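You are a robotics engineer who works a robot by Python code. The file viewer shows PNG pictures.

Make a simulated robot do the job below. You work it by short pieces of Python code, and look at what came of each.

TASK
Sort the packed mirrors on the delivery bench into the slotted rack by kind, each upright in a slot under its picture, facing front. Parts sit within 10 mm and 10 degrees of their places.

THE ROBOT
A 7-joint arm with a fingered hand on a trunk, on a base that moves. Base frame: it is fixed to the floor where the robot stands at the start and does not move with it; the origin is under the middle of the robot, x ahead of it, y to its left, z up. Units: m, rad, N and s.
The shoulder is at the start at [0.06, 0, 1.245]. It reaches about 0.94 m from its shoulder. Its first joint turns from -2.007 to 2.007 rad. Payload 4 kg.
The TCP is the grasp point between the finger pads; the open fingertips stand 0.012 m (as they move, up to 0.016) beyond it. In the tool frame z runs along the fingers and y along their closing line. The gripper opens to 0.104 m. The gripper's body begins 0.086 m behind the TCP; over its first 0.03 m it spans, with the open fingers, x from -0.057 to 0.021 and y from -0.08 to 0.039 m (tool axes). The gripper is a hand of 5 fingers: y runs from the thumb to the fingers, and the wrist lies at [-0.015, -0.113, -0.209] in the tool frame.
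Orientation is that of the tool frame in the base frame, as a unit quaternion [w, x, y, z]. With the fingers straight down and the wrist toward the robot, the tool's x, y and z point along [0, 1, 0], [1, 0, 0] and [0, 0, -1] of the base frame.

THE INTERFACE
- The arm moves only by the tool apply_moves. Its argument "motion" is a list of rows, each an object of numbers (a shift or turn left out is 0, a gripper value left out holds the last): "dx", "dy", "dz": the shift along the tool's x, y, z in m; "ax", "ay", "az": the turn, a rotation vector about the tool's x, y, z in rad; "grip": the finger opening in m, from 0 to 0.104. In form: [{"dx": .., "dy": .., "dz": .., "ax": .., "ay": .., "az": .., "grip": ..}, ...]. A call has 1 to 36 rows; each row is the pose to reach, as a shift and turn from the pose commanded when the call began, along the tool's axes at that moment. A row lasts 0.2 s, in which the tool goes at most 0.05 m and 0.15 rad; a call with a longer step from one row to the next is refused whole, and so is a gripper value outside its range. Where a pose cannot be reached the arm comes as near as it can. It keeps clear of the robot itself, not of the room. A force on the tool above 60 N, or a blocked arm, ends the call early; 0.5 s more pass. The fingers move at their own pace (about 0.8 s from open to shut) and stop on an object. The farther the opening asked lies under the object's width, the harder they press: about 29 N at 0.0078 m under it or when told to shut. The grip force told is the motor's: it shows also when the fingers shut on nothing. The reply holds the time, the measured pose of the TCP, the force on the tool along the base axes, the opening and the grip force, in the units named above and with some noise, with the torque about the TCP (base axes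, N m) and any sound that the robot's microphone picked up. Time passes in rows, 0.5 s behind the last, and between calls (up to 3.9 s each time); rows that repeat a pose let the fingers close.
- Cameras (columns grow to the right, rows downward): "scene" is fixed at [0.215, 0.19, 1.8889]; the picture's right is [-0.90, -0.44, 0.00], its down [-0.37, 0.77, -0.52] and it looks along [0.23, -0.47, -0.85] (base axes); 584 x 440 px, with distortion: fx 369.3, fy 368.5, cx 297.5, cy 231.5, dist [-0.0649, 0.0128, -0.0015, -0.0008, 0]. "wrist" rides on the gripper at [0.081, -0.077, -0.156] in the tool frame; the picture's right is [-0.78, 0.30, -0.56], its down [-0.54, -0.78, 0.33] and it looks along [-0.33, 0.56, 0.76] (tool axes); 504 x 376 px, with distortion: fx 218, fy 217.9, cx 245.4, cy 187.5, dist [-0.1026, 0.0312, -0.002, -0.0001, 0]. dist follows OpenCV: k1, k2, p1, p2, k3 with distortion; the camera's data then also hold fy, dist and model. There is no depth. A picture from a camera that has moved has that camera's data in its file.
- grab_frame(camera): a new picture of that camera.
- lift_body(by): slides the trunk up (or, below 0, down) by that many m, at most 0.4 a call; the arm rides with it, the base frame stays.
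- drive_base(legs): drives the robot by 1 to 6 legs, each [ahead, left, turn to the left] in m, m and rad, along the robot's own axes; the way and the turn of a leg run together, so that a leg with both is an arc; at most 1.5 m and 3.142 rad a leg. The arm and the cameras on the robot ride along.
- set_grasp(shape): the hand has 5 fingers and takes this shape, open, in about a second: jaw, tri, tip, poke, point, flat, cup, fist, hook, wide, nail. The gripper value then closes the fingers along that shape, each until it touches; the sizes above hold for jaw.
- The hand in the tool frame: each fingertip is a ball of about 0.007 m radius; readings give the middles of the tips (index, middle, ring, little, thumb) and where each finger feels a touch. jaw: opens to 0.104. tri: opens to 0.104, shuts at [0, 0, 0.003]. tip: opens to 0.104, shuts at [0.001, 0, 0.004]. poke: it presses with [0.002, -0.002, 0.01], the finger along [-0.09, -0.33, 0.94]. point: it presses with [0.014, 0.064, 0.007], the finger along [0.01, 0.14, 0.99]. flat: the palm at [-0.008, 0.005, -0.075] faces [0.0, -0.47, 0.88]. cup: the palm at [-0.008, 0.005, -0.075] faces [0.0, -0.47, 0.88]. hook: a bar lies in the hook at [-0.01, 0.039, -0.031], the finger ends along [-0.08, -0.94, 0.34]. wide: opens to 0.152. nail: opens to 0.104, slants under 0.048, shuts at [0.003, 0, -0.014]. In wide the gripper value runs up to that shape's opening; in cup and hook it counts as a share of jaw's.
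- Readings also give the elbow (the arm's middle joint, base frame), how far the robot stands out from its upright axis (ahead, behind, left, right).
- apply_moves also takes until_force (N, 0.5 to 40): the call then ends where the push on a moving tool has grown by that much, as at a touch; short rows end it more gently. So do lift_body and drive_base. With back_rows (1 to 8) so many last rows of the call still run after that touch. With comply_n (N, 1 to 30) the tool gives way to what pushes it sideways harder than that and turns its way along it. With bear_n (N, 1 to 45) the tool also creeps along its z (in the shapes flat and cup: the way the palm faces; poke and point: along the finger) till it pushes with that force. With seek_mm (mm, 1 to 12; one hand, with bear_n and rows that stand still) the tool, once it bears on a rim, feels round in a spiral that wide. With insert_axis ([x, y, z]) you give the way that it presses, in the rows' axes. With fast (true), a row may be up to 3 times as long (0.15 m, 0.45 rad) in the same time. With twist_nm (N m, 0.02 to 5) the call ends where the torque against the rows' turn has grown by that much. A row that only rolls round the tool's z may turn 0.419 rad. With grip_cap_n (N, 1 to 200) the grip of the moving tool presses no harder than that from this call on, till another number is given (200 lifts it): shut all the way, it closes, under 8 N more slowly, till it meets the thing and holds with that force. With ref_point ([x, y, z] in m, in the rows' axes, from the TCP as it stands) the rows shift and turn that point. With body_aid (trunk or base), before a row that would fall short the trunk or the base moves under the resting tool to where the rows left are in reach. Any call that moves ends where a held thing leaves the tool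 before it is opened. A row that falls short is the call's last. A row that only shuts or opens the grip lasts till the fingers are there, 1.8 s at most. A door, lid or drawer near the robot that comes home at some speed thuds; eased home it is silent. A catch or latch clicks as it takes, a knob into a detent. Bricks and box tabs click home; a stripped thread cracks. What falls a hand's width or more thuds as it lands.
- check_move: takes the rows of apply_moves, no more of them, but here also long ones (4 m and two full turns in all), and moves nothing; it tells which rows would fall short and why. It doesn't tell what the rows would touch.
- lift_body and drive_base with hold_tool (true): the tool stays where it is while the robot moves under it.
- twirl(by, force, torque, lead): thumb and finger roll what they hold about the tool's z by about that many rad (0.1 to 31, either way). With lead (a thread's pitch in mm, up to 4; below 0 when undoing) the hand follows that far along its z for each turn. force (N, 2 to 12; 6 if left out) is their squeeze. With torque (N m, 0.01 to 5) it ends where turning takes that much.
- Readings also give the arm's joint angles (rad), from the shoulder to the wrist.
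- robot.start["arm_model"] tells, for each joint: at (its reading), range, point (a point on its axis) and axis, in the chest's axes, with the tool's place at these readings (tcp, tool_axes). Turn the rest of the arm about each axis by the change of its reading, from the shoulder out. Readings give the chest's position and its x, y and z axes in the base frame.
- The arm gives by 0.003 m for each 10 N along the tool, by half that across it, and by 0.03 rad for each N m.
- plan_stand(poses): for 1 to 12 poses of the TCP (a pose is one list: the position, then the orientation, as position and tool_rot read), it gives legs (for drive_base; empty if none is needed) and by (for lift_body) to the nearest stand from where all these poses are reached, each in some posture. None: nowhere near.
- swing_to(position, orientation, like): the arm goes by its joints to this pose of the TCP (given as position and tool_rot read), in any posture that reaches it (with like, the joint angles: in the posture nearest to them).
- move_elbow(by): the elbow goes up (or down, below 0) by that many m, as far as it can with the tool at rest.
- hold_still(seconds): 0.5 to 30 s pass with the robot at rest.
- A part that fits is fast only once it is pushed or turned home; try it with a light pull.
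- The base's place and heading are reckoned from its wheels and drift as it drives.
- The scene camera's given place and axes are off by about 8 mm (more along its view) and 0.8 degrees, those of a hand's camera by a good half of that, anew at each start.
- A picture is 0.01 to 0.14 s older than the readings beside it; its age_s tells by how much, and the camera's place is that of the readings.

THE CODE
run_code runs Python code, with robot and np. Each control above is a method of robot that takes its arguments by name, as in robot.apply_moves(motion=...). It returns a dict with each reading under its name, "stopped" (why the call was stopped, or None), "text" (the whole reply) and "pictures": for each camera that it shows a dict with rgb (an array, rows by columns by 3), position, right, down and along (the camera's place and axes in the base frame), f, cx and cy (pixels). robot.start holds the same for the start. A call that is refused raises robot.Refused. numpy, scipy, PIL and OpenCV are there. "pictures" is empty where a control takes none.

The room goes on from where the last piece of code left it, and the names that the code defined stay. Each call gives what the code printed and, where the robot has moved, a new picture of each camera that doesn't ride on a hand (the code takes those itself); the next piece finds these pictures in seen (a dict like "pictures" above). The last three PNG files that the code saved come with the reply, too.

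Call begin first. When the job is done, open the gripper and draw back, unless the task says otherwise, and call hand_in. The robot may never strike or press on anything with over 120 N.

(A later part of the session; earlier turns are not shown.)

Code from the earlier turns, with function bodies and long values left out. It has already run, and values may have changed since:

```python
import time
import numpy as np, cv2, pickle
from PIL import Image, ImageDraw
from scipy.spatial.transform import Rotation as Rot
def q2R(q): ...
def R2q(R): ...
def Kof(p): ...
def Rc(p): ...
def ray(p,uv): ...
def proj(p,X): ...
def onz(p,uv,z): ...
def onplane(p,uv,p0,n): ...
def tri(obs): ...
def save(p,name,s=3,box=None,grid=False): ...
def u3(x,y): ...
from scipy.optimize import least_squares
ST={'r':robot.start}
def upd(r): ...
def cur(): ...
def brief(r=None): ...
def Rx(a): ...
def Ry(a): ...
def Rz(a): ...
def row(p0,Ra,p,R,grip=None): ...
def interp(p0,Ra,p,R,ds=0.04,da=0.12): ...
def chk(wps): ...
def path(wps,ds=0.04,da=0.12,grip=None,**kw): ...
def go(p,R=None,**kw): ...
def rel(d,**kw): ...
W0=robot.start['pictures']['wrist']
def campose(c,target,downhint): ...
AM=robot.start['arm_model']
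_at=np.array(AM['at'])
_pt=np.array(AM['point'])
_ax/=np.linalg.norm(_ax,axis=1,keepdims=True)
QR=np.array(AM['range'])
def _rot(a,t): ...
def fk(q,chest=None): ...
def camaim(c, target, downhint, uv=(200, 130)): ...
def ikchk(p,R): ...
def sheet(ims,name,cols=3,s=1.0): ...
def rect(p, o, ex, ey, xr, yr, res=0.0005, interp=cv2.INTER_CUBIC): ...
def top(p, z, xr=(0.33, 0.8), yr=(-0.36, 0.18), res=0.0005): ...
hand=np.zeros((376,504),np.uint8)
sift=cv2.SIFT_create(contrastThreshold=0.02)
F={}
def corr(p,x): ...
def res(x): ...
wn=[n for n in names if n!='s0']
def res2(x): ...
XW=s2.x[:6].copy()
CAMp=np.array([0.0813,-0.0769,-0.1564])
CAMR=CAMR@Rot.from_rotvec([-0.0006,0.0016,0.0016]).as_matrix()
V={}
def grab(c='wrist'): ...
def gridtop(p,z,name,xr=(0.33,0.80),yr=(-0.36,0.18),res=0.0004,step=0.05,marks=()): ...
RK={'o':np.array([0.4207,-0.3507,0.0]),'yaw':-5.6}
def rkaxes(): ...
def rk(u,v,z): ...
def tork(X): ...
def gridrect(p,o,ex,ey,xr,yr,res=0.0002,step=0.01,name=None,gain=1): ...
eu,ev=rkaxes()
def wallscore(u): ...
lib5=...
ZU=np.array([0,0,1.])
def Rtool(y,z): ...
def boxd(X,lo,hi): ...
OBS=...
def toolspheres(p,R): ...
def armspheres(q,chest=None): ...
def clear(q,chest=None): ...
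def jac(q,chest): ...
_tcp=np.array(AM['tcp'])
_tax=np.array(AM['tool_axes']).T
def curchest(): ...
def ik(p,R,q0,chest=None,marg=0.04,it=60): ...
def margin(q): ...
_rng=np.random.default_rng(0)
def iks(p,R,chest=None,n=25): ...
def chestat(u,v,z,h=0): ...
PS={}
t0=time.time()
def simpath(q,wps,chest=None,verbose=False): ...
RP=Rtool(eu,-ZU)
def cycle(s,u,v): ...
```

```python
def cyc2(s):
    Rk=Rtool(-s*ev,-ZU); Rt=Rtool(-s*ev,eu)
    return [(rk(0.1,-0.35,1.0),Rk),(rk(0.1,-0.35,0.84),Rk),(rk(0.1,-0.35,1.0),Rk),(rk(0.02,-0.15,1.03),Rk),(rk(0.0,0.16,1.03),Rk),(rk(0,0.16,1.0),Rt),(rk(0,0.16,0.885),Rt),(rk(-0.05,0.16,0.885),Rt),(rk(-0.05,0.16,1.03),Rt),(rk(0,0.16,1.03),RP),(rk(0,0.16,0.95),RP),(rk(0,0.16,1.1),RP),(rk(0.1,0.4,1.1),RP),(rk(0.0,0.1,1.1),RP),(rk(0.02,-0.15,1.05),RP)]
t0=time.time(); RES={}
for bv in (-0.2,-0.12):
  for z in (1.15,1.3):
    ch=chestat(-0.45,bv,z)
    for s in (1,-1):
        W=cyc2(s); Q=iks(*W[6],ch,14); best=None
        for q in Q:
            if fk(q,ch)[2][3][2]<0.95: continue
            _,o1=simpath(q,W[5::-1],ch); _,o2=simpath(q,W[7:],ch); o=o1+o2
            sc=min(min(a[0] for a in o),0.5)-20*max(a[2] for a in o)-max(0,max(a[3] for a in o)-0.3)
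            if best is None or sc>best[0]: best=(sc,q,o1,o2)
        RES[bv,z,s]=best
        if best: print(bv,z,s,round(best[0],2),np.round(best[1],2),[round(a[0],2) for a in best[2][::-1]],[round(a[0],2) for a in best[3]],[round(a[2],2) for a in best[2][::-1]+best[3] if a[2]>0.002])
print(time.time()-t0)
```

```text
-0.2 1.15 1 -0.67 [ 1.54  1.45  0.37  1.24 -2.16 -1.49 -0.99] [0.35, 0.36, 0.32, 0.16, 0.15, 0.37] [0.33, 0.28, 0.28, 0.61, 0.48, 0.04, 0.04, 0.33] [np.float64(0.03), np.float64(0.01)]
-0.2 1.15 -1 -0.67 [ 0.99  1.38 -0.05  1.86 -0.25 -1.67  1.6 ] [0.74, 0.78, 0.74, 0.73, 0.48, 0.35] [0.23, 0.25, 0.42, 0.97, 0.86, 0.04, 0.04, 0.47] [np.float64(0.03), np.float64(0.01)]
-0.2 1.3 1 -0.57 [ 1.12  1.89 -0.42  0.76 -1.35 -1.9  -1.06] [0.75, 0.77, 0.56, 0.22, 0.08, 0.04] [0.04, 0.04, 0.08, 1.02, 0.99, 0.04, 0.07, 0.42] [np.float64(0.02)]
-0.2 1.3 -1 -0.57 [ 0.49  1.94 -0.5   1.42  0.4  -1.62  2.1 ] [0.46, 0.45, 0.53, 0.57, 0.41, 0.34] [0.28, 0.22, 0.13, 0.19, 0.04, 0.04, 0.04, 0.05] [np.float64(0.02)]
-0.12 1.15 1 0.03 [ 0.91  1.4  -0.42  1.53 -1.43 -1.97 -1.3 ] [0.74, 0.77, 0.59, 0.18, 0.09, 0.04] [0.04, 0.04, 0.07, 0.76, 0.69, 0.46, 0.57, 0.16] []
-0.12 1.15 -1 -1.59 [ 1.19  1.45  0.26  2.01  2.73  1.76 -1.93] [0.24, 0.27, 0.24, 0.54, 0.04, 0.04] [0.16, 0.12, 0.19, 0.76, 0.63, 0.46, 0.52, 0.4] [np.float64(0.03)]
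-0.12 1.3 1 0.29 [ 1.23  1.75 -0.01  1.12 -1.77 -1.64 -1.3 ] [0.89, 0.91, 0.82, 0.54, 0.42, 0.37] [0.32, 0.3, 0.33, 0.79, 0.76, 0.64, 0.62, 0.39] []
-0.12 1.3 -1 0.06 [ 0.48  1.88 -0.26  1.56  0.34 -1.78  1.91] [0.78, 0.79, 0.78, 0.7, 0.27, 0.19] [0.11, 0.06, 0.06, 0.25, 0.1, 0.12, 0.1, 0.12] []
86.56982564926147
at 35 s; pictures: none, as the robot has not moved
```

```python
brief(go([0.45,0.05,1.08],RP))
r=upd(robot.drive_base(legs=[[-0.014,-0.173,0]])); brief(r); print(r['robot x, y, heading'],r['chest position'],r['elbow'])
```

```text
t 38.7 pos [0.4505, 0.0505, 1.0805] F [0.1, -1.0, 0.1] w 0.1036 gf 0.0 q [-1.321, 0.873, -1.424, 2.316, 1.815, 0.635, -1.215] stop None
    joints allow a turn about the tool's z of: [0.175, -4.189]
t 40.0 pos [0.4353, -0.1278, 1.0802] F [0.5, -0.6, 0.5] w 0.1036 gf 0.1 q [-1.323, 0.873, -1.424, 2.316, 1.817, 0.635, -1.215] stop None
[-0.0135, -0.1741, 0.005] [-0.0134, -0.1786, 1.2457] [0.1089, 0.0837, 1.4702]
at 40 s; pictures: scene
```

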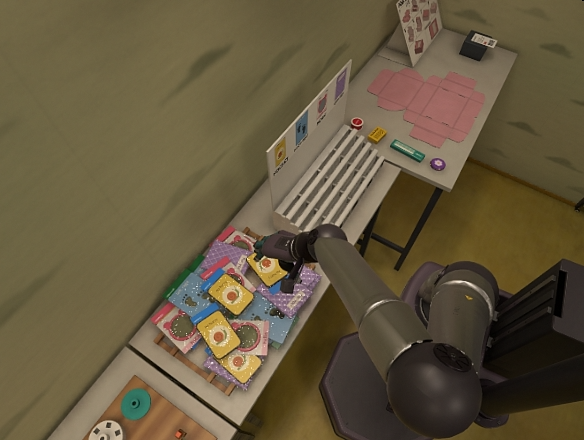

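```python
def feats(p,z=0.86,scene=False,xr=(0.33,0.80),yr=(-0.4,0.4),res=0.001):
    im,u,v=top(p,z,xr,yr,res); h,w=p['rgb'].shape[:2]
    ok=(u>3)&(u<w-4)&(v>3)&(v<h-4)
    if not scene: ok&=cv2.remap(hand,u.astype(np.float32),v.astype(np.float32),cv2.INTER_NEAREST)==0
    g=cv2.cvtColor(im,cv2.COLOR_RGB2GRAY)
    kp,de=sift.detectAndCompute(g,cv2.erode(ok.astype(np.uint8)*255,np.ones((9,9))))
    xy=np.array([k.pt for k in kp],np.float32)
    uv=np.c_[cv2.remap(u.astype(np.float32),xy[:,:1],xy[:,1:],cv2.INTER_LINEAR),cv2.remap(v.astype(np.float32),xy[:,:1],xy[:,1:],cv2.INTER_LINEAR)]
    return (xy,uv,de,np.array([k.angle for k in kp]))
def match(A,B):
    D=np.linalg.norm(A[2][:,None]-B[2][None],axis=2)
    D[np.linalg.norm(A[0][:,None]-B[0][None],axis=2)>35]=999
    D[np.abs((A[3][:,None]-B[3][None]+180)%360-180)>20]=999
    j=D.argmin(1); s=np.sort(D,1); ok=(s[:,0]<220)&(s[:,0]<0.7*s[:,1])
    return A[1][ok],B[1][j[ok]]
def still(t=0.5): return upd(robot.hold_still(seconds=t))
N={}
for k,(p,R) in enumerate([([0.5,-0.15,1.0],Ry(20)@RP),([0.55,-0.12,1.03],Rz(50)@Ry(20)@RP),([0.47,-0.2,1.02],Rz(45)@RP)]):
    brief(go(p,R)); still(); N[k]=grab()
MM=[]
for k in N:
    fa=feats(N[k],0.87)
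    for n in wn:
        ua,ub=match(fa,F[n])
        if len(ua)>3: MM.append((N[k]['position'],ray(N[k],ua),V[n]['position'],ray(V[n],ub)))
c0=np.array([0.45,-0.35,0])
def rs(x):
    R=Rz(np.degrees(x[3])); o=[]
    for pa,da,pb,db in MM:
        n=np.cross(da@R.T,db); n/=np.linalg.norm(n,axis=1,keepdims=True); o.append(n@(R@(pa-c0)+c0+x[:3]-pb)*1000)
    return np.concatenate(o)
s=least_squares(rs,np.zeros(4),loss='soft_l1',f_scale=0.5,x_scale=0.005); print(s.x,len(s.fun),np.median(np.abs(s.fun)))
print(ST['r']['robot x, y, heading'],ST['r']['chest position'],ST['r']['chest axes'])
```

```text
t 41.2 pos [0.4987, -0.1457, 1.0001] F [-0.4, 0.2, 0.3] w 0.1036 gf 0.1 q [-0.887, 1.108, -1.162, 1.868, 1.415, 0.84, -0.824] stop None
    joints allow a turn about the tool's z of: [2.967, -3.316]
t 43.8 pos [0.5506, -0.1205, 1.0298] F [-0.7, 1.0, 0.2] w 0.1036 gf 0.0 q [-0.73, 1.051, -1.065, 1.614, 1.344, 1.051, -1.559] stop None
    joints allow a turn about the tool's z of: [3.142, -1.92]
t 45.4 pos [0.4707, -0.1994, 1.0218] F [-0.2, -0.3, 0.6] w 0.1036 gf 0.0 q [-0.476, 0.874, -0.963, 2.059, 1.761, 1.119, -2.251] stop None
    joints allow a turn about the tool's z of: [6.283, -3.142]
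[-0.0006  0.0023 -0.0001 -0.001 ] 2319 0.5308276343676912
[-0.0134, -0.1739, 0.005] [-0.0121, -0.1757, 1.2463] [[1.0, 0.0038, -0.0015], [-0.0038, 1.0, -0.0008], [0.0015, 0.0008, 1.0]]
at 46 s; pictures: scene
```

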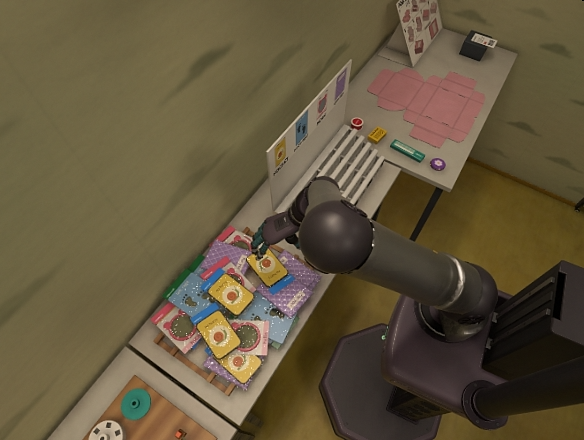

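```python
def old2new(X): return Rz(np.degrees(0.001))@(np.array(X)-c0-s.x[:3]*[1,1,0])+c0
RK['o']=old2new(RK['o']); RK['yaw']+=np.degrees(0.001); eu,ev=rkaxes(); RP=Rtool(eu,-ZU)
def shiftcam(p):
    q=dict(p); q['position']=old2new(p['position']); R=Rz(np.degrees(0.001))@Rc(p); q['right'],q['down'],q['along']=R.T; return q
V={n:shiftcam(V[n]) for n in V}
SC={k:V['s0'][k] for k in ('position','right','down','along')}
lib6=r'''
def grab(c='wrist'):
    r=robot.grab_frame(camera=c); p=r['pictures'][c]
    if c=='wrist':
        R=Rc(p)@CAMR.T; p['tR']=R; p['tp']=p['position']-R@CAMp
        return corr(p,XW)
    p=dict(p); p.update(SC); p['scene']=True; return p
def fproj(p,X):
    c=(X-p['position'])@Rc(p); z=np.maximum(c[...,2],1e-3); x=c[...,0]/z; y=c[...,1]/z
    k1,k2,p1,p2,k3=p['dist']; r2=x*x+y*y; f=1+k1*r2+k2*r2*r2
    u=(x*f+2*p1*x*y+p2*(r2+2*x*x))*p['f']+p['cx']; v=(y*f+p1*(r2+2*y*y)+2*p2*x*y)*p['fy']+p['cy']
    return u,v
from scipy.ndimage import map_coordinates
def samp(im,u,v): return np.stack([map_coordinates(im[...,c],[v,u],order=1,mode='nearest') for c in range(im.shape[2])],-1)
def vis(p,u,v,hm=None):
    h,w=p['rgb'].shape[:2]; ok=(u>2)&(u<w-3)&(v>2)&(v<h-3)
    if w==504: ok&=(hand if hm is None else hm)[np.clip(v,0,h-1).astype(int),np.clip(u,0,w-1).astype(int)]==0
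    return ok
def packR(yaw):
    # columns: a (right), b (up), n (face normal); yaw 0 = top toward +x
    return Rz(yaw)@np.array([[0,1,0],[-1,0,0],[0,0,1.]])
def logim(p,sig):
    a=np.log(p['rgb'].astype(np.float32)+12); return cv2.GaussianBlur(a,(0,0),sig)
def planefit(views,c,R,ar,br,tilt=True):
    A,B=np.meshgrid(np.arange(*ar,0.002),np.arange(*br,0.002)); L=np.c_[A.ravel(),B.ravel(),0*A.ravel()]
    x=np.zeros(3)
    def pose(x): return c+R[:,2]*x[0],R@Rot.from_rotvec([x[1],x[2],0]).as_matrix()
    for sig in (2.5,1.2,0.7):
        I=[logim(p,sig)-logim(p,sig*4) for p in views]
        cc,RR=pose(x); OK=np.array([vis(p,*fproj(p,cc+L@RR.T)) for p in views])
        def f(x):
            cc,RR=pose(x); X=cc+L@RR.T; S=np.array([samp(i,*fproj(p,X)) for i,p in zip(I,views)])
            m=(S*OK[...,None]).sum(0)/np.maximum(OK.sum(0),1)[:,None]; return ((S-m)*OK[...,None]).ravel()
        x=least_squares(f,x,loss='cauchy',f_scale=0.03,x_scale=[0.002,0.03,0.03],diff_step=None,max_nfev=25).x
    return pose(x)
def facemed(views,c,R,ar,br,res=0.0004):
    L=[]
    for p in views:
        im,u,v=rect(p,c,R[:,0],R[:,1],ar,br,res); im=im.astype(np.float32); im[~vis(p,u,v)]=np.nan; L.append(im)
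    import warnings
    with warnings.catch_warnings():
        warnings.simplefilter('ignore'); return np.nan_to_num(np.nanmedian(np.array(L),0)).astype(np.uint8)
def gridim(a,xr,yr,res,step=0.01):
    im=Image.fromarray(a); d=ImageDraw.Draw(im,'RGBA')
    for x in np.arange(np.ceil(xr[0]/step)*step,xr[1],step):
        u=(x-xr[0])/res; d.line([u,0,u,im.height],fill=(255,255,255,45)); d.text((u+2,2),'%d'%round(x*1000),fill=(255,255,0,255))
    for y in np.arange(np.ceil(yr[0]/step)*step,yr[1],step):
        v=(yr[1]-y)/res; d.line([0,v,im.width,v],fill=(255,255,255,45)); d.text((2,v-11),'%d'%round(y*1000),fill=(255,255,0,255))
    return im
'''
open('lib6.py','w').write(lib6); exec(lib6)
VV=[V[n] for n in ['c0','c1','c3','c5','c6','c7','c8','p1','p2']]+list(N.values())
G={}; ims=[]
for nm,c,yaw,ar,br in [('Y2',[0.578,-0.077,0.872],-11,(-.038,.038),(-.058,.058)),('Y3',[0.55,0.035,0.868],-27,(-.038,.038),(-.058,.058)),('Y1',[0.53,-0.205,0.865],155,(-.038,.038),(-.058,.058)),('B1',[0.485,0.0,0.855],27,(-.01,.045),(-.06,.02)),('F1',[0.66,-0.03,0.855],-6,(-.045,.02),(-.01,.07)),('Q1',[0.45,-0.16,0.855],166,(-.045,.045),(.0,.06))]:
    G[nm]=planefit(VV,np.array(c),packR(yaw),ar,br); print(nm,G[nm][0],G[nm][1][:,2])
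    ims.append(gridim(facemed(VV,*G[nm],(-.07,.07),(-.1,.11),0.00028),(-.07,.07),(-.1,.11),0.00028))
sheet(ims,'a.png',3)
```

```text
Y2 [ 0.578  -0.077   0.8643] [ 0.0167 -0.0023  0.9999]
Y3 [0.55   0.035  0.8556] [0.0115 0.0103 0.9999]
Y1 [ 0.53   -0.205   0.8545] [-0.0007  0.0175  0.9998]
B1 [0.485  0.     0.8434] [-0.0016 -0.0965  0.9953]
F1 [ 0.66   -0.03    0.8472] [0.0065 0.0091 0.9999]
Q1 [ 0.45   -0.16    0.8493] [-0.0729 -0.0241  0.997 ]
at 46 s; pictures: a.png
```

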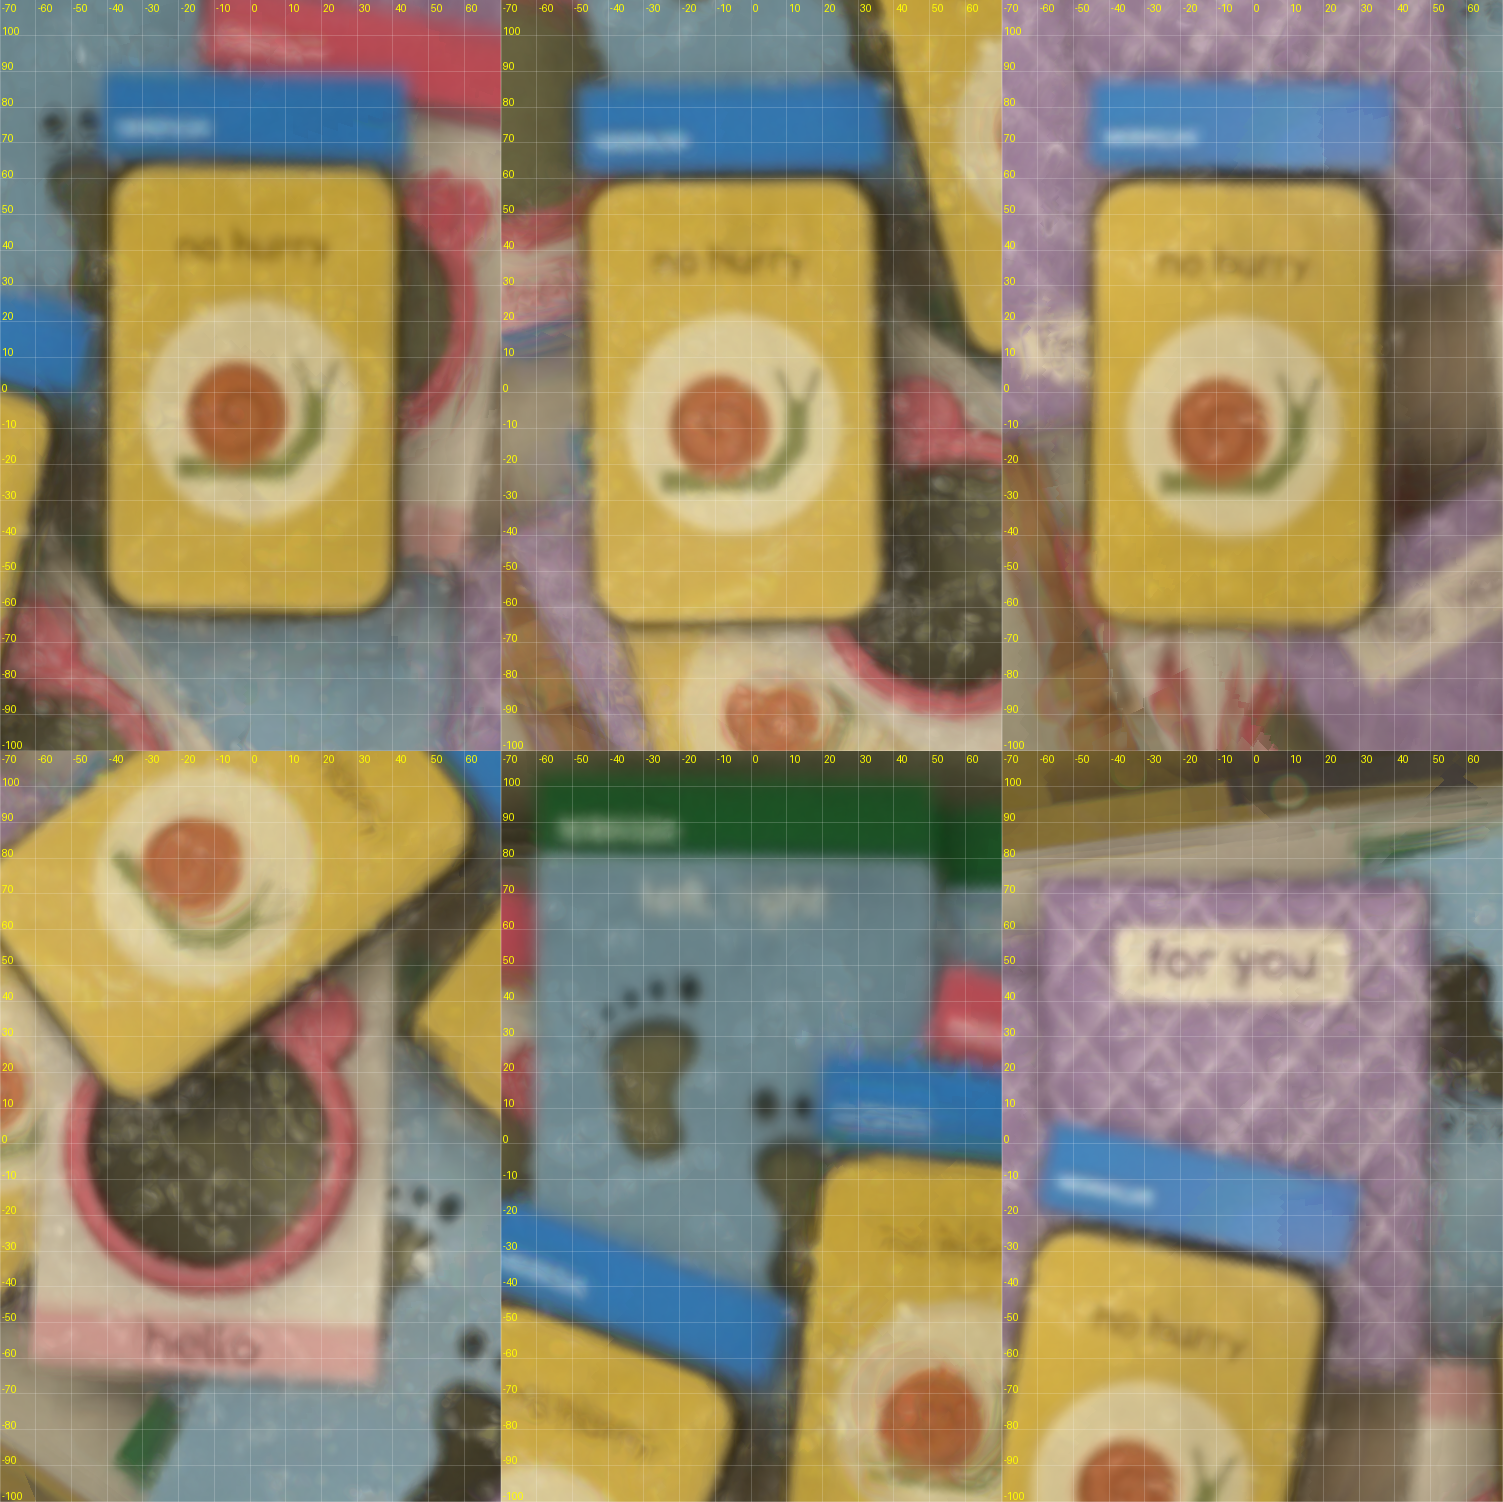

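```python
def grip(w,n=1,**kw):
    return upd(robot.apply_moves(motion=[{'grip':float(w)}]*n,**kw))
TIPS={}; ims=[]
for sh,ws in [('jaw',[0.104,0.095,0.085,0.04,0.025,0.015,0.008]),('wide',[0.152,0.13,0.12,0.11,0.10,0.085]),('tri',[0.085,0.02]),('tip',[0.085,0.02])]:
    upd(robot.set_grasp(shape=sh))
    for w in ws:
        r=grip(w); TIPS[sh,w]=np.array(r['fingertips']); print(sh,w,r['width'],(TIPS[sh,w]*1000).round(1).tolist())
        if (sh,w) in [('jaw',0.085),('jaw',0.015),('wide',0.11),('wide',0.085),('tri',0.02),('tip',0.02)]: ims.append(grab())
upd(robot.set_grasp(shape='jaw'))
sheet(ims,'a.png',3,1.2)
```

```text
jaw 0.104 0.1036 [[6.2, 58.6, 2.8], [-11.0, 59.0, 5.0], [-27.4, 59.9, -0.3], [-43.2, 57.4, -18.2], [-0.2, -58.9, 1.6]]
jaw 0.095 0.0927 [[6.6, 52.7, 4.2], [-11.2, 52.5, 4.0], [-27.8, 56.0, 0.2], [-42.0, 54.1, -17.8], [0.2, -50.9, 4.3]]
jaw 0.085 0.0855 [[6.2, 49.2, 4.4], [-11.3, 49.7, 3.7], [-26.7, 50.8, -0.3], [-43.0, 49.8, -14.8], [0.4, -49.1, 3.9]]
jaw 0.04 0.0395 [[5.3, 27.4, 4.4], [-11.3, 26.7, 4.3], [-27.3, 27.5, 0.3], [-41.0, 29.7, -12.0], [-0.6, -27.4, 3.3]]
jaw 0.025 0.0268 [[6.0, 18.9, 3.4], [-11.2, 20.0, 4.6], [-27.3, 20.4, 0.4], [-42.7, 22.2, -12.3], [0.0, -20.4, 2.4]]
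jaw 0.015 0.0136 [[5.4, 12.7, 3.5], [-11.2, 13.8, 4.4], [-26.7, 15.0, 0.6], [-42.8, 17.6, -12.5], [-0.8, -13.9, 3.2]]
jaw 0.008 0.0079 [[6.2, 8.1, 2.7], [-11.2, 10.4, 2.9], [-27.6, 11.8, 0.6], [-42.6, 13.9, -12.1], [0.8, -4.2, 0.1]]
wide 0.152 0.1519 [[6.4, 82.5, -14.4], [-10.6, 83.2, -13.1], [-28.2, 83.2, -16.9], [-45.7, 78.6, -37.5], [-0.4, -83.8, -14.3]]
wide 0.13 0.13 [[5.4, 71.0, -4.1], [-10.7, 72.2, -3.9], [-26.7, 73.0, -8.7], [-42.7, 68.7, -28.7], [0.1, -72.5, -5.8]]
wide 0.12 0.1186 [[6.0, 66.4, -1.3], [-10.8, 67.1, 0.0], [-27.4, 67.8, -4.2], [-43.3, 64.3, -25.2], [-0.2, -66.0, -2.6]]
wide 0.11 0.1118 [[4.7, 62.0, 1.2], [-10.6, 62.5, 2.8], [-26.6, 62.7, -1.1], [-43.1, 60.3, -21.1], [0.1, -61.7, 0.4]]
wide 0.1 0.0961 [[5.5, 56.8, 3.3], [-10.9, 57.2, 3.7], [-27.2, 57.3, -0.5], [-43.3, 56.0, -19.4], [-0.2, -55.7, 3.1]]
wide 0.085 0.0831 [[5.0, 47.7, 4.5], [-11.3, 49.1, 3.8], [-26.8, 50.9, 1.0], [-43.4, 51.0, -15.9], [0.5, -47.1, 2.8]]
tri 0.085 0.0848 [[9.4, 50.0, 4.6], [-8.1, 48.5, 4.2], [-25.8, -7.7, -55.4], [-37.4, -7.9, -62.3], [0.1, -49.3, 3.3]]
tri 0.02 0.0192 [[8.9, 16.5, 4.1], [-8.6, 15.6, 3.1], [-25.8, -7.7, -55.4], [-35.4, -8.4, -62.0], [-0.5, -15.7, 3.1]]
tip 0.085 0.0853 [[-0.2, 50.1, 3.6], [-9.2, -4.0, -47.0], [-24.7, -7.3, -55.0], [-37.4, -8.0, -60.6], [-0.3, -51.4, 3.5]]
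tip 0.02 0.0191 [[0.1, 14.6, 3.2], [-8.2, -3.2, -47.0], [-24.7, -7.3, -55.0], [-37.1, -8.0, -62.3], [0.0, -17.3, 3.0]]
at 70 s; pictures: scene, a.png
```

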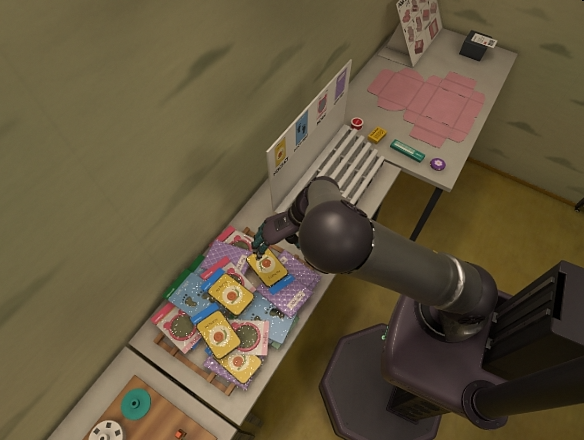

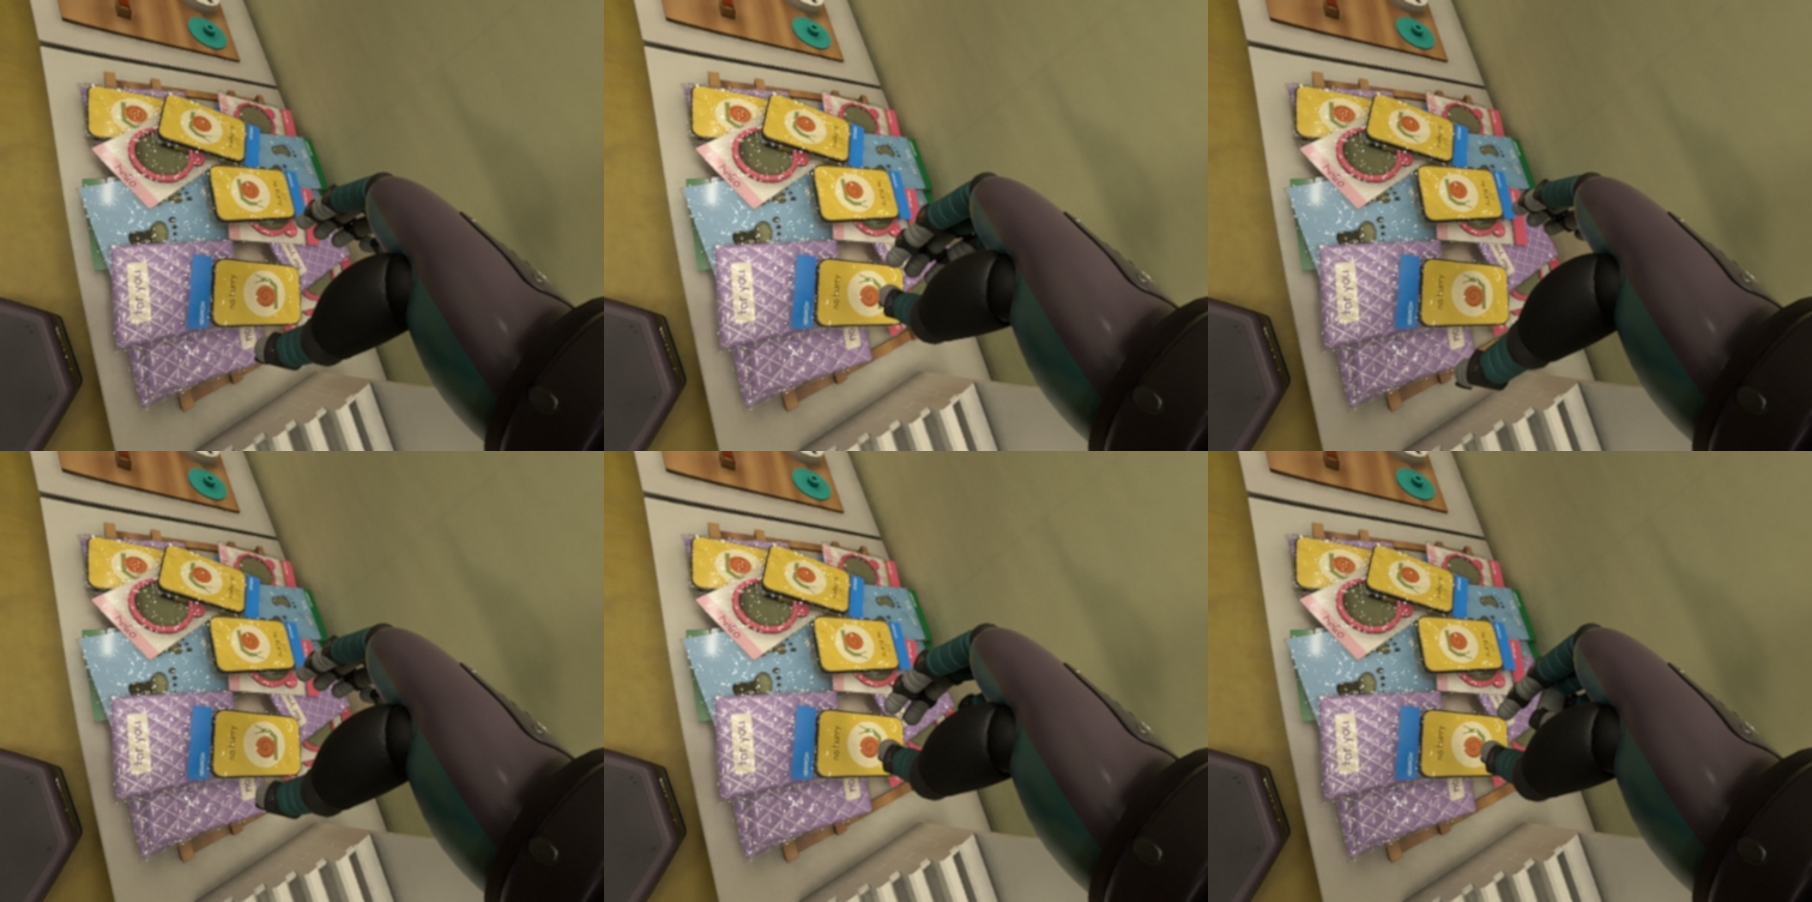

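```python
lib7=r'''
TP={}
TRES=0.0004
def mktemplate(kind,views,c,R,ar,br):
    a=facemed(views,c,R,ar,br,TRES); TP[kind]=dict(im=a,ar=ar,br=br)
def tsample(kind,sig,L):
    t=TP[kind]; a=cv2.GaussianBlur(np.log(t['im'].astype(np.float32)+12),(0,0),max(sig/TRES,0.3))
    return samp(a,(L[:,0]-t['ar'][0])/TRES,(t['br'][1]-L[:,1])/TRES)
def fitpack(kind,views,c,R,hm=None,keep=None,sigs=(0.004,0.002,0.0008),prior=None,ar=None,br=None):
    t=TP[kind]; ar=ar or t['far']; br=br or t['fbr']
    A,B=np.meshgrid(np.arange(*ar,0.0016),np.arange(*br,0.0016)); L=np.c_[A.ravel(),B.ravel(),0*A.ravel()]
    if keep is not None: L=L[keep(L)]
    c=np.array(c,float); x=np.zeros(6)
    def pose(x): return c+R@x[:3],R@cv2.Rodrigues(x[3:])[0]
    for sig in sigs:
        T=tsample(kind,sig,L); cc,RR=pose(x); X=cc+L@RR.T
        I=[];OK=[]
        for p in views:
            d=np.linalg.norm(cc-p['position']); I.append(logim(p,max(0.4,sig*p['f']/d))); OK.append(vis(p,*fproj(p,X),hm))
        Bm=np.c_[np.ones(len(L)),L[:,:2]*10]
        for it in range(7):
            def raw(x):
                cc,RR=pose(x); X=cc+L@RR.T
                return [(samp(i,*fproj(p,X[o]))-T[o]) for i,p,o in zip(I,views,OK)]
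            r0=raw(x); eps=np.array([2e-4]*3+[4e-3]*3); Js=[raw(x+eps*np.eye(6)[k]) for k in range(6)]
            H=np.zeros((6,6)); g=np.zeros(6); cost=[]
            for vi,(r,o) in enumerate(zip(r0,OK)):
                if len(r)<30: continue
                J=np.stack([(Js[k][vi]-r)/eps[k] for k in range(6)],-1)
                e=r-np.median(r,0); Bv=Bm[o]
                for _ in range(2):
                    w=1/(1+(e**2).sum(1)/0.12**2); Pm=np.linalg.solve(Bv.T@(Bv*w[:,None])+1e-6*np.eye(3),(Bv*w[:,None]).T); e=r-Bv@(Pm@r)
                J=J-np.einsum('nb,bck->nck',Bv,np.einsum('bn,nck->bck',Pm,J))
                H+=np.einsum('n,nck,ncl->kl',w,J,J); g+=np.einsum('n,nck,nc->k',w,J,e); cost.append(np.mean(w))
            if prior is not None:
                W=np.diag(1/np.array(prior)**2); H=H+W; g=g+W@x
            dx=-np.linalg.solve(H+1e-4*np.diag(np.diag(H)),g); x=x+dx*1.2
    return (*pose(x),np.round(cost,2))
def overlay(p,kind,c,R,s=2,box=None,extra=()):
    im=Image.fromarray(p['rgb']); x0=y0=0
    if box: im=im.crop(box); x0,y0=box[:2]
    im=im.resize((int(im.width*s),int(im.height*s)),Image.BICUBIC); d=ImageDraw.Draw(im)
    def line(P,col):
        P=np.array(P); P=np.concatenate([np.linspace(P[i],P[i+1],8) for i in range(len(P)-1)])
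        u,v=fproj(p,P); d.line(list(zip((u+.5-x0)*s,(v+.5-y0)*s)),fill=col)
    if kind:
        k=KD[kind]; w,b0,b1=k['w']/2,k['b0'],k['b1']
        line([c+R@np.array(q) for q in [(-w,b0,0),(w,b0,0),(w,b1,0),(-w,b1,0),(-w,b0,0)]],(0,255,0))
    for P in extra: line(P,(255,0,0))
    return im
def pyaw(R): return float(np.degrees(np.arctan2(R[1,1],R[0,1])))
'''
open('lib7.py','w').write(lib7); exec(lib7)
c,R=G['Y2']; a=facemed(VV,c,R,(-.06,.06),(-.08,.08),0.0004).astype(int)
m=((a[...,0]>130)&(a[...,0]-a[...,2]>75)&(a[...,1]>100)).astype(np.uint8)
cn=max(cv2.findContours(m,cv2.RETR_EXTERNAL,cv2.CHAIN_APPROX_NONE)[0],key=cv2.contourArea); rr=cv2.minAreaRect(cn); print(rr)
ang=rr[2] if abs(rr[2])<45 else rr[2]-90*np.sign(rr[2])
c=c+R@np.array([rr[0][0]*0.0004-.06,.08-rr[0][1]*0.0004,0]); R=R@Rz(-ang); G['Y2']=(c,R)
mktemplate('Y',VV,c,R,(-.06,.06),(-.08,.1)); TP['Y'].update(far=(-.0415,.042),fbr=(-.063,.064))
KD={'Y':dict(w=0.085,b0=-0.065,b1=0.065,top=0.087,col=0)}
t0=time.time()
for nm in ['Y2','Y3','Y1']:
    cc,RR,q=fitpack('Y',list(N.values()),*G[nm]); print(nm,cc,RR[:,2],pyaw(RR),q)
    cc,RR,q=fitpack('Y',VV,*G[nm]); print(nm,cc,RR[:,2],pyaw(RR),q); G[nm]=(cc,RR)
print(time.time()-t0)
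gridim(TP['Y']['im'],(-.06,.06),(-.08,.1),TRES).resize((600,900)).save('a.png')
```

```text
((150.199951171875, 198.0535125732422), (200.72894287109375, 308.87939453125), 0.7298430800437927)
Y2 [ 0.5787 -0.0771  0.8646] [ 0.0173 -0.0004  0.9998] -11.608639548220173 [0.68 0.75 0.72]
Y2 [ 0.5788 -0.0772  0.8642] [ 0.0141 -0.0025  0.9999] -11.67102137789285 [0.75 0.64 0.7  0.53 0.67 0.77 0.77 0.54 0.82 0.69 0.74 0.71]
Y3 [0.5499 0.041  0.8558] [0.0092 0.0044 0.9999] -25.815749203045044 [0.57 0.59 0.64]
Y3 [0.55   0.041  0.8554] [0.0106 0.0026 0.9999] -25.73559690450028 [0.68 0.69 0.6  0.59 0.57 0.68 0.5  0.57 0.53 0.58 0.58 0.63]
Y1 [ 0.5311 -0.2114  0.8548] [-0.0049 -0.0049  1.    ] 154.4222204205918 [0.64 0.61 0.64]
Y1 [ 0.5311 -0.2114  0.8546] [ 0.0022 -0.0086  1.    ] 154.182447775076 [0.67 0.65 0.61 0.55 0.53 0.58 0.62 0.38 0.47 0.64 0.61 0.64]
31.470046281814575
at 70 s; pictures: a.png
```

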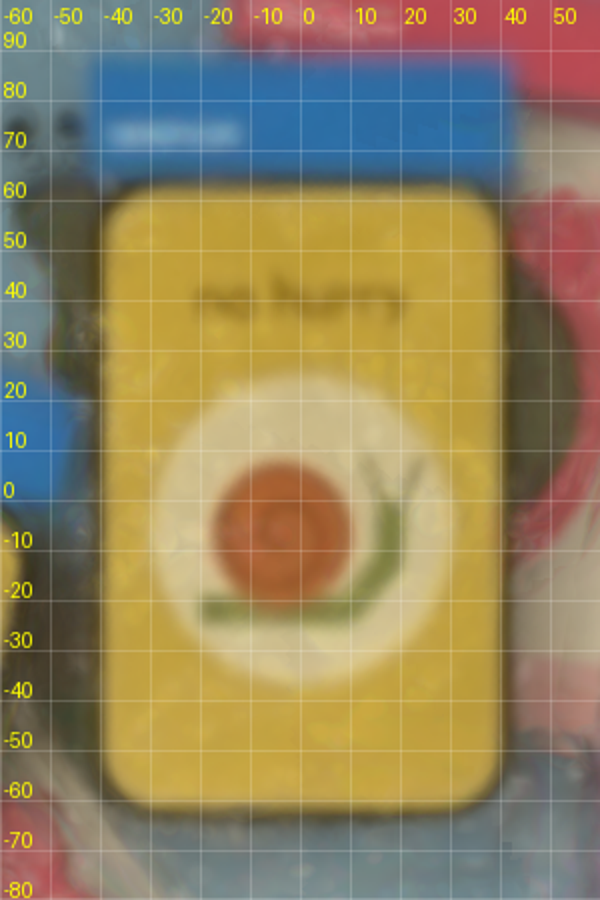

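```python
lib8=r'''
def qnow(): return np.array(ST['r']['joint angles'])
def safe(wps,verbose=True):
    q,o=simpath(qnow(),wps,None,verbose); t=chk(wps)['text'].split('\n')[0]; print('  check:',t[:400]); return o,t
def meas():
    p=grab(); return p['tp'],p['tR']
def fine(p,R,n=2,tol=0.0004,**kw):
    for i in range(n):
        a,Ra=meas(); e=np.linalg.norm(a-p); er=np.linalg.norm(cv2.Rodrigues(Ra.T@R)[0])
        if e<tol and er<0.003: break
        L=interp(a,Ra,p,R,0.02,0.06)
        r=upd(robot.apply_moves(motion=[row(a,Ra,x,y) for x,y in L+L[-1:]],**kw))
        if r['stopped']: print('fine stopped',r['stopped']); break
def step(d,n=None,ds=0.01,grip=None,hold=0,**kw):
    # shift by d (base axes) from the commanded pose
    d=np.array(d,float); R=cur()[1]; n=n or int(max(1,np.ceil(np.linalg.norm(d)/ds))); n=min(n,36-hold); z=np.zeros(3)
    L=[row(z,R,d*i/n,R,grip) for i in range(1,n+1)]
    return upd(robot.apply_moves(motion=L+L[-1:]*hold,**kw))
def trunk(z):
    by=z-ST['r']['chest position'][2]
    if abs(by)>0.01: return upd(robot.lift_body(by=float(by)))
'''
open('lib8.py','w').write(lib8); exec(lib8)
trunk(1.30); upd(robot.set_grasp(shape='tri'))
RS={s:Rtool(-s*ev,-ZU) for s in (1,-1)}; RT={s:Rtool(-s*ev,eu) for s in (1,-1)}
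VC=[0.0498,0.1626,0.284,0.402]
W=[(rk(0.02,-0.15,1.03),RS[1]),(rk(0.0,0.16,1.03),RS[1]),(rk(0,0.16,1.0),RT[1]),(rk(0,0.16,0.885),RT[1]),(rk(-0.05,0.16,0.885),RT[1]),(rk(-0.05,0.16,1.03),RT[1]),(rk(0,0.16,1.03),RP),(rk(0,0.16,0.95),RP)]
print(qnow()); safe(W);
```

```text
[-0.482  0.873 -0.97   2.058  1.752  1.122 -2.241]
  q [-0.3   1.07 -0.88  1.78  1.42  1.44 -2.72] m 0.28 e 0.000 jump 0.07 (0.092, 'board', 18) elb [-0.11 -0.26  1.46]
  q [ 0.42  1.32 -0.96  1.17  1.23  1.77 -2.9 ] m 0.09 e 0.000 jump 0.09 (0.087, 'board', 4) elb [-0.07 -0.03  1.38]
  q [ 1.91  2.67  2.19  1.42 -1.22  1.52 -2.96] m 0.04 e 0.049 jump 0.70 (0.115, 'board', 3) elb [-0.43  0.01  0.99]
  q [ 1.91  2.67  1.97  1.35 -1.26  1.43 -2.96] m 0.04 e 0.082 jump 0.16 (0.064, 'table', 0) elb [-0.43  0.01  0.99]
  q [ 1.91  2.67  2.22  1.25 -1.31  1.66 -2.96] m 0.04 e 0.089 jump 0.19 (0.097, 'table', 0) elb [-0.43  0.01  0.99]
  q [ 1.91  2.67  2.33  1.43 -1.21  1.69 -2.95] m 0.04 e 0.074 jump 0.04 (0.12, 'table', 0) elb [-0.43  0.01  0.99]
  q [ 1.65  2.42  2.21  1.84 -2.25  1.57 -0.24] m 0.04 e 0.056 jump 0.15 (0.141, 'board', 2) elb [-0.39  0.09  1.04]
  q [ 1.72  2.57  2.13  1.77 -2.35  1.44 -0.38] m 0.13 e 0.000 jump 0.05 (0.141, 'board', 2) elb [-0.4   0.05  1.  ]
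  check: would fall short: row 3, 4, 5, 6, 7 (row 3: joint 1, 7 at its end (1 is at the shoulder); short by 0.01 m and 0.524 rad; another posture of the arm reaches the last pose; with body_aid the robot looks for a place from which the rows are in reach)
at 75 s; pictures: scene
```

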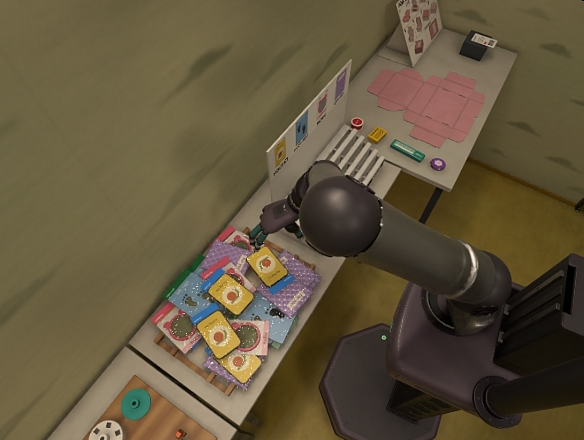

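```python
BEST={}
for s in (1,-1):
    W=cyc2(s); Q=iks(*W[6],None,40); L=[]
    for q in Q:
        if fk(q)[2][3][2]<1.0: continue
        _,o1=simpath(q,W[5::-1]); _,o2=simpath(q,W[7:11]); o=o1+o2
        sc=min(min(a[0] for a in o),0.5)-20*max(a[2] for a in o)-max(0,max(a[3] for a in o)-0.3); L.append((sc,q))
    L.sort(key=lambda a:-a[0]); print(s,[(round(a,2),np.round(b,2).tolist()) for a,b in L[:6]])
    q=L[0][1]; BEST[s]=q; simpath(q,W[5::-1],None,True); print(); simpath(q,W[7:],None,True)
```

```text
1 [(np.float64(0.37), [1.32, 1.76, 0.09, 1.07, -1.89, -1.59, -1.25]), (np.float64(0.22), [1.2, 1.76, -0.08, 1.07, -1.7, -1.7, -1.27]), (np.float64(0.16), [1.16, 1.77, -0.15, 1.07, -1.62, -1.74, -1.28]), (np.float64(0.13), [1.53, 1.81, 0.41, 1.07, -2.27, -1.4, -1.14]), (np.float64(0.04), [1.05, 1.79, -0.31, 1.07, -1.44, -1.85, -1.27]), (np.float64(0.04), [1.04, 1.79, -0.33, 1.07, -1.42, -1.86, -1.27])]
  q [ 1.34  1.43  0.1   1.41 -1.88 -1.57 -1.25] m 0.43 e 0.000 jump 0.10 (0.051, 'table', 0) elb [-0.28  0.19  1.35]
  q [ 0.68  1.12 -0.39  1.17 -2.39 -1.51  0.42] m 0.48 e 0.000 jump 0.12 (0.103, 'board', 3) elb [-0.13  0.03  1.45]
  q [ 0.17  0.83 -0.22  1.78 -2.16 -1.02  0.6 ] m 0.49 e 0.000 jump 0.09 (0.087, 'board', 4) elb [-0.13 -0.12  1.53]
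  q [-0.16  1.01 -0.11  1.46 -2.07 -0.86  0.97] m 0.72 e 0.000 jump 0.06 (0.09, 'board', 18) elb [-0.1  -0.22  1.48]
  q [-0.11  1.4  -0.04  1.23 -1.98 -0.74  0.79] m 0.81 e 0.000 jump 0.07 (0.098, 'table', 2) elb [-0.05 -0.21  1.36]
  q [-0.16  1.01 -0.11  1.46 -2.07 -0.86  0.97] m 0.79 e 0.000 jump 0.07 (0.125, 'table', 2) elb [-0.1  -0.22  1.48]

  q [ 1.39  1.74  0.04  1.14 -1.94 -1.63 -1.32] m 0.37 e 0.000 jump 0.04 (0.063, 'table', 2) elb [-0.29  0.19  1.24]
  q [ 1.4   1.33  0.04  1.54 -1.93 -1.63 -1.3 ] m 0.38 e 0.000 jump 0.10 (0.098, 'table', 0) elb [-0.3   0.19  1.38]
  q [ 1.04  0.79  0.1   1.84 -1.73 -0.42  0.96] m 0.41 e 0.000 jump 0.28 (0.141, 'board', 2) elb [-0.24  0.06  1.54]
  q [ 1.1   1.01  0.19  1.77 -1.45 -0.35  0.58] m 0.83 e 0.000 jump 0.13 (0.141, 'board', 2) elb [-0.23  0.11  1.48]
  q [ 0.97  0.62  0.02  1.85 -1.97 -0.51  1.28] m 0.80 e 0.000 jump 0.13 (0.141, 'board', 2) elb [-0.26  0.01  1.58]
  q [ 1.01  1.28 -0.23  0.57 -2.28 -1.05  1.85] m 0.53 e 0.000 jump 0.24 (0.041, 'board', 2) elb [-0.19  0.12  1.4 ]
  q [ 0.94  0.54  0.11  2.   -1.84 -0.39  1.19] m 0.61 e 0.000 jump 0.24 (0.051, 'board', 2) elb [-0.27 -0.01  1.6 ]
  q [-0.02  0.58 -0.16  2.26 -0.23 -0.34  0.26] m 0.39 e 0.000 jump 0.27 (0.131, 'board', 2) elb [-0.2  -0.17  1.59]
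-1 [(np.float64(0.1), [0.39, 1.91, -0.37, 1.55, 0.46, -1.72, 2.03]), (np.float64(0.1), [0.37, 1.92, -0.38, 1.55, 0.48, -1.71, 2.05]), (np.float64(0.1), [0.37, 1.92, -0.39, 1.55, 0.48, -1.71, 2.05]), (np.float64(0.09), [0.34, 1.94, -0.41, 1.55, 0.52, -1.69, 2.09]), (np.float64(0.09), [0.97, 1.82, 0.05, 1.55, -0.25, -1.78, 1.47]), (np.float64(0.07), [0.54, 1.87, -0.27, 1.55, 0.28, -1.77, 1.9])]
  q [ 0.34  1.63 -0.44  1.9   0.4  -1.75  2.12] m 0.26 e 0.000 jump 0.10 (0.057, 'table', 2) elb [-0.05 -0.06  1.28]
  q [ 0.09  0.9  -0.61  1.84 -0.49  0.29  1.69] m 0.33 e 0.000 jump 0.15 (0.054, 'board', 0) elb [-0.12 -0.15  1.51]
  q [-0.64  0.87 -0.55  1.86 -0.3   0.73  2.13] m 0.70 e 0.000 jump 0.08 (0.049, 'board', 0) elb [-0.19 -0.32  1.52]
  q [-0.72  1.17 -0.41  1.18 -0.16  1.2   2.24] m 0.76 e 0.000 jump 0.11 (0.118, 'wall', 0) elb [-0.17 -0.38  1.43]
  q [-0.67  1.55 -0.37  0.93 -0.13  1.1   2.34] m 0.67 e 0.000 jump 0.07 (0.098, 'table', 2) elb [-0.14 -0.39  1.31]
  q [-0.72  1.17 -0.41  1.18 -0.16  1.2   2.24] m 0.68 e 0.000 jump 0.07 (0.118, 'wall', 0) elb [-0.17 -0.38  1.43]

  q [ 0.43  1.97 -0.39  1.61  0.45 -1.83  2.1 ] m 0.18 e 0.000 jump 0.06 (0.035, 'table', 2) elb [-0.09 -0.04  1.16]
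  q [ 0.36  1.62 -0.49  2.05  0.38 -1.88  2.22] m 0.13 e 0.000 jump 0.10 (0.072, 'table', 2) elb [-0.05 -0.05  1.28]
  q [ 0.06  2.09 -1.81  1.84 -0.43 -1.88  1.71] m 0.11 e 0.000 jump 0.07 (0.141, 'board', 2) elb [-0.09 -0.15  1.12]
  q [ 0.    2.2  -1.66  1.77 -0.31 -1.73  1.68] m 0.17 e 0.000 jump 0.05 (0.141, 'board', 2) elb [-0.11 -0.17  1.09]
  q [ 0.09  1.91 -1.88  1.85 -0.61 -1.97  1.68] m 0.04 e 0.000 jump 0.11 (0.141, 'board', 2) elb [-0.06 -0.15  1.18]
  q [ 0.81  1.66 -1.94  0.57 -0.6  -1.47  1.91] m 0.07 e 0.000 jump 0.24 (0.041, 'board', 2) elb [-0.13  0.09  1.27]
  q [-0.09  1.93 -1.86  2.   -0.63 -1.97  1.72] m 0.04 e 0.000 jump 0.24 (0.051, 'board', 2) elb [-0.07 -0.2   1.17]
  q [-1.01  2.08 -1.67  2.26 -0.67 -1.59  2.21] m 0.06 e 0.000 jump 0.11 (0.131, 'board', 2) elb [-0.26 -0.42  1.13]
at 75 s; pictures: none, as the robot has not moved
```

```python
lib9=r'''
def jclear(q0,q1,n=25):
    best=(9,); zmin=9; umax=-9
    for t in np.linspace(0,1,n):
        q=q0+(q1-q0)*t; best=min(best,clear(q)); p=tork(fk(q)[0]); zmin=min(zmin,p[2]); umax=max(umax,p[0])
    return best,round(zmin,3),round(umax,3)
def swing(p,R,like,dry=False):
    q,e=ik(np.array(p),R,like); print('swing q',np.round(q,2),round(e,4),jclear(qnow(),q))
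    if dry: return q
    r=upd(robot.swing_to(position=[float(a) for a in p],orientation=R2q(R),like=[float(a) for a in q])); brief(r); return r
'''
open('lib9.py','w').write(lib9); exec(lib9)
QP={1:np.array([0.17,0.83,-0.22,1.78,-2.16,-1.02,0.6]),-1:np.array([-0.64,0.87,-0.55,1.86,-0.3,0.73,2.13])}
brief(go(rk(-0.03,-0.27,1.1),Rz(45)@RP))
swing(rk(-0.03,-0.27,1.1),RS[1],QP[1],dry=True)
```

```text
t 78.3 pos [0.4179, -0.0821, 1.1005] F [0.0, 0.3, 1.0] w 0.0958 gf 0.0 q [-0.899, 0.656, -1.002, 2.279, 1.838, 0.862, -2.143] stop None
    joints allow a turn about the tool's z of: [6.283, -3.665]
swing q [-0.07  0.55 -0.16  2.01 -2.11 -0.89  0.81] 0.0001 ((0.155, 'board', 2), np.float64(1.061), np.float64(0.091))
at 78 s; pictures: scene
```

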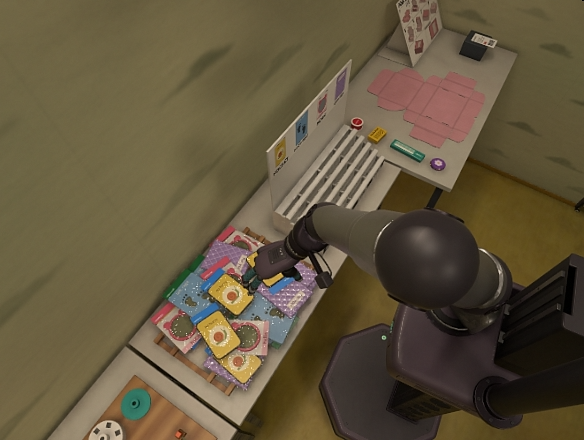

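```python
swing(rk(-0.03,-0.27,1.1),RS[1],QP[1])
W=[(rk(0.02,-0.15,1.03),RS[1]),(rk(0.0,0.16,1.03),RS[1]),(rk(0,0.16,1.0),RT[1]),(rk(0,0.16,0.885),RT[1]),(rk(-0.05,0.16,0.885),RT[1]),(rk(-0.05,0.16,1.03),RT[1]),(rk(0,0.16,1.03),RP),(rk(0,0.16,0.95),RP)]
safe(W);
```

```text
swing q [-0.07  0.55 -0.16  2.01 -2.11 -0.89  0.81] 0.0001 ((0.155, 'board', 2), np.float64(1.061), np.float64(0.091))
t 86.0 pos [0.4168, -0.0814, 1.0985] F [-0.1, -1.0, -0.5] w 0.0958 gf 0.0 q [-0.089, 0.55, -0.178, 2.011, -2.1, -0.894, 0.798] stop None
  q [ 0.15  0.84 -0.24  1.77 -2.14 -1.03  0.58] m 0.68 e 0.000 jump 0.06 (0.092, 'board', 18) elb [-0.13 -0.13  1.53]
  q [ 0.67  1.13 -0.41  1.17 -2.36 -1.51  0.41] m 0.50 e 0.000 jump 0.09 (0.087, 'board', 4) elb [-0.12  0.03  1.45]
  q [ 1.33  1.44  0.09  1.4  -1.88 -1.58 -1.25] m 0.43 e 0.000 jump 0.12 (0.111, 'table', 0) elb [-0.27  0.19  1.35]
  q [ 1.31  1.77  0.08  1.05 -1.88 -1.59 -1.25] m 0.42 e 0.000 jump 0.10 (0.044, 'table', 0) elb [-0.27  0.18  1.23]
  q [ 1.38  1.75  0.03  1.13 -1.93 -1.64 -1.31] m 0.37 e 0.000 jump 0.04 (0.063, 'table', 2) elb [-0.29  0.19  1.24]
  q [ 1.39  1.34  0.03  1.53 -1.92 -1.64 -1.3 ] m 0.37 e 0.000 jump 0.10 (0.098, 'table', 0) elb [-0.3   0.19  1.38]
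  q [ 1.04  0.8   0.11  1.84 -1.72 -0.41  0.95] m 0.41 e 0.000 jump 0.28 (0.141, 'board', 2) elb [-0.24  0.06  1.54]
  q [ 1.1   1.02  0.18  1.77 -1.44 -0.36  0.57] m 0.83 e 0.000 jump 0.13 (0.141, 'board', 2) elb [-0.23  0.11  1.48]
  check: every row is in reach
at 87 s; pictures: scene
```

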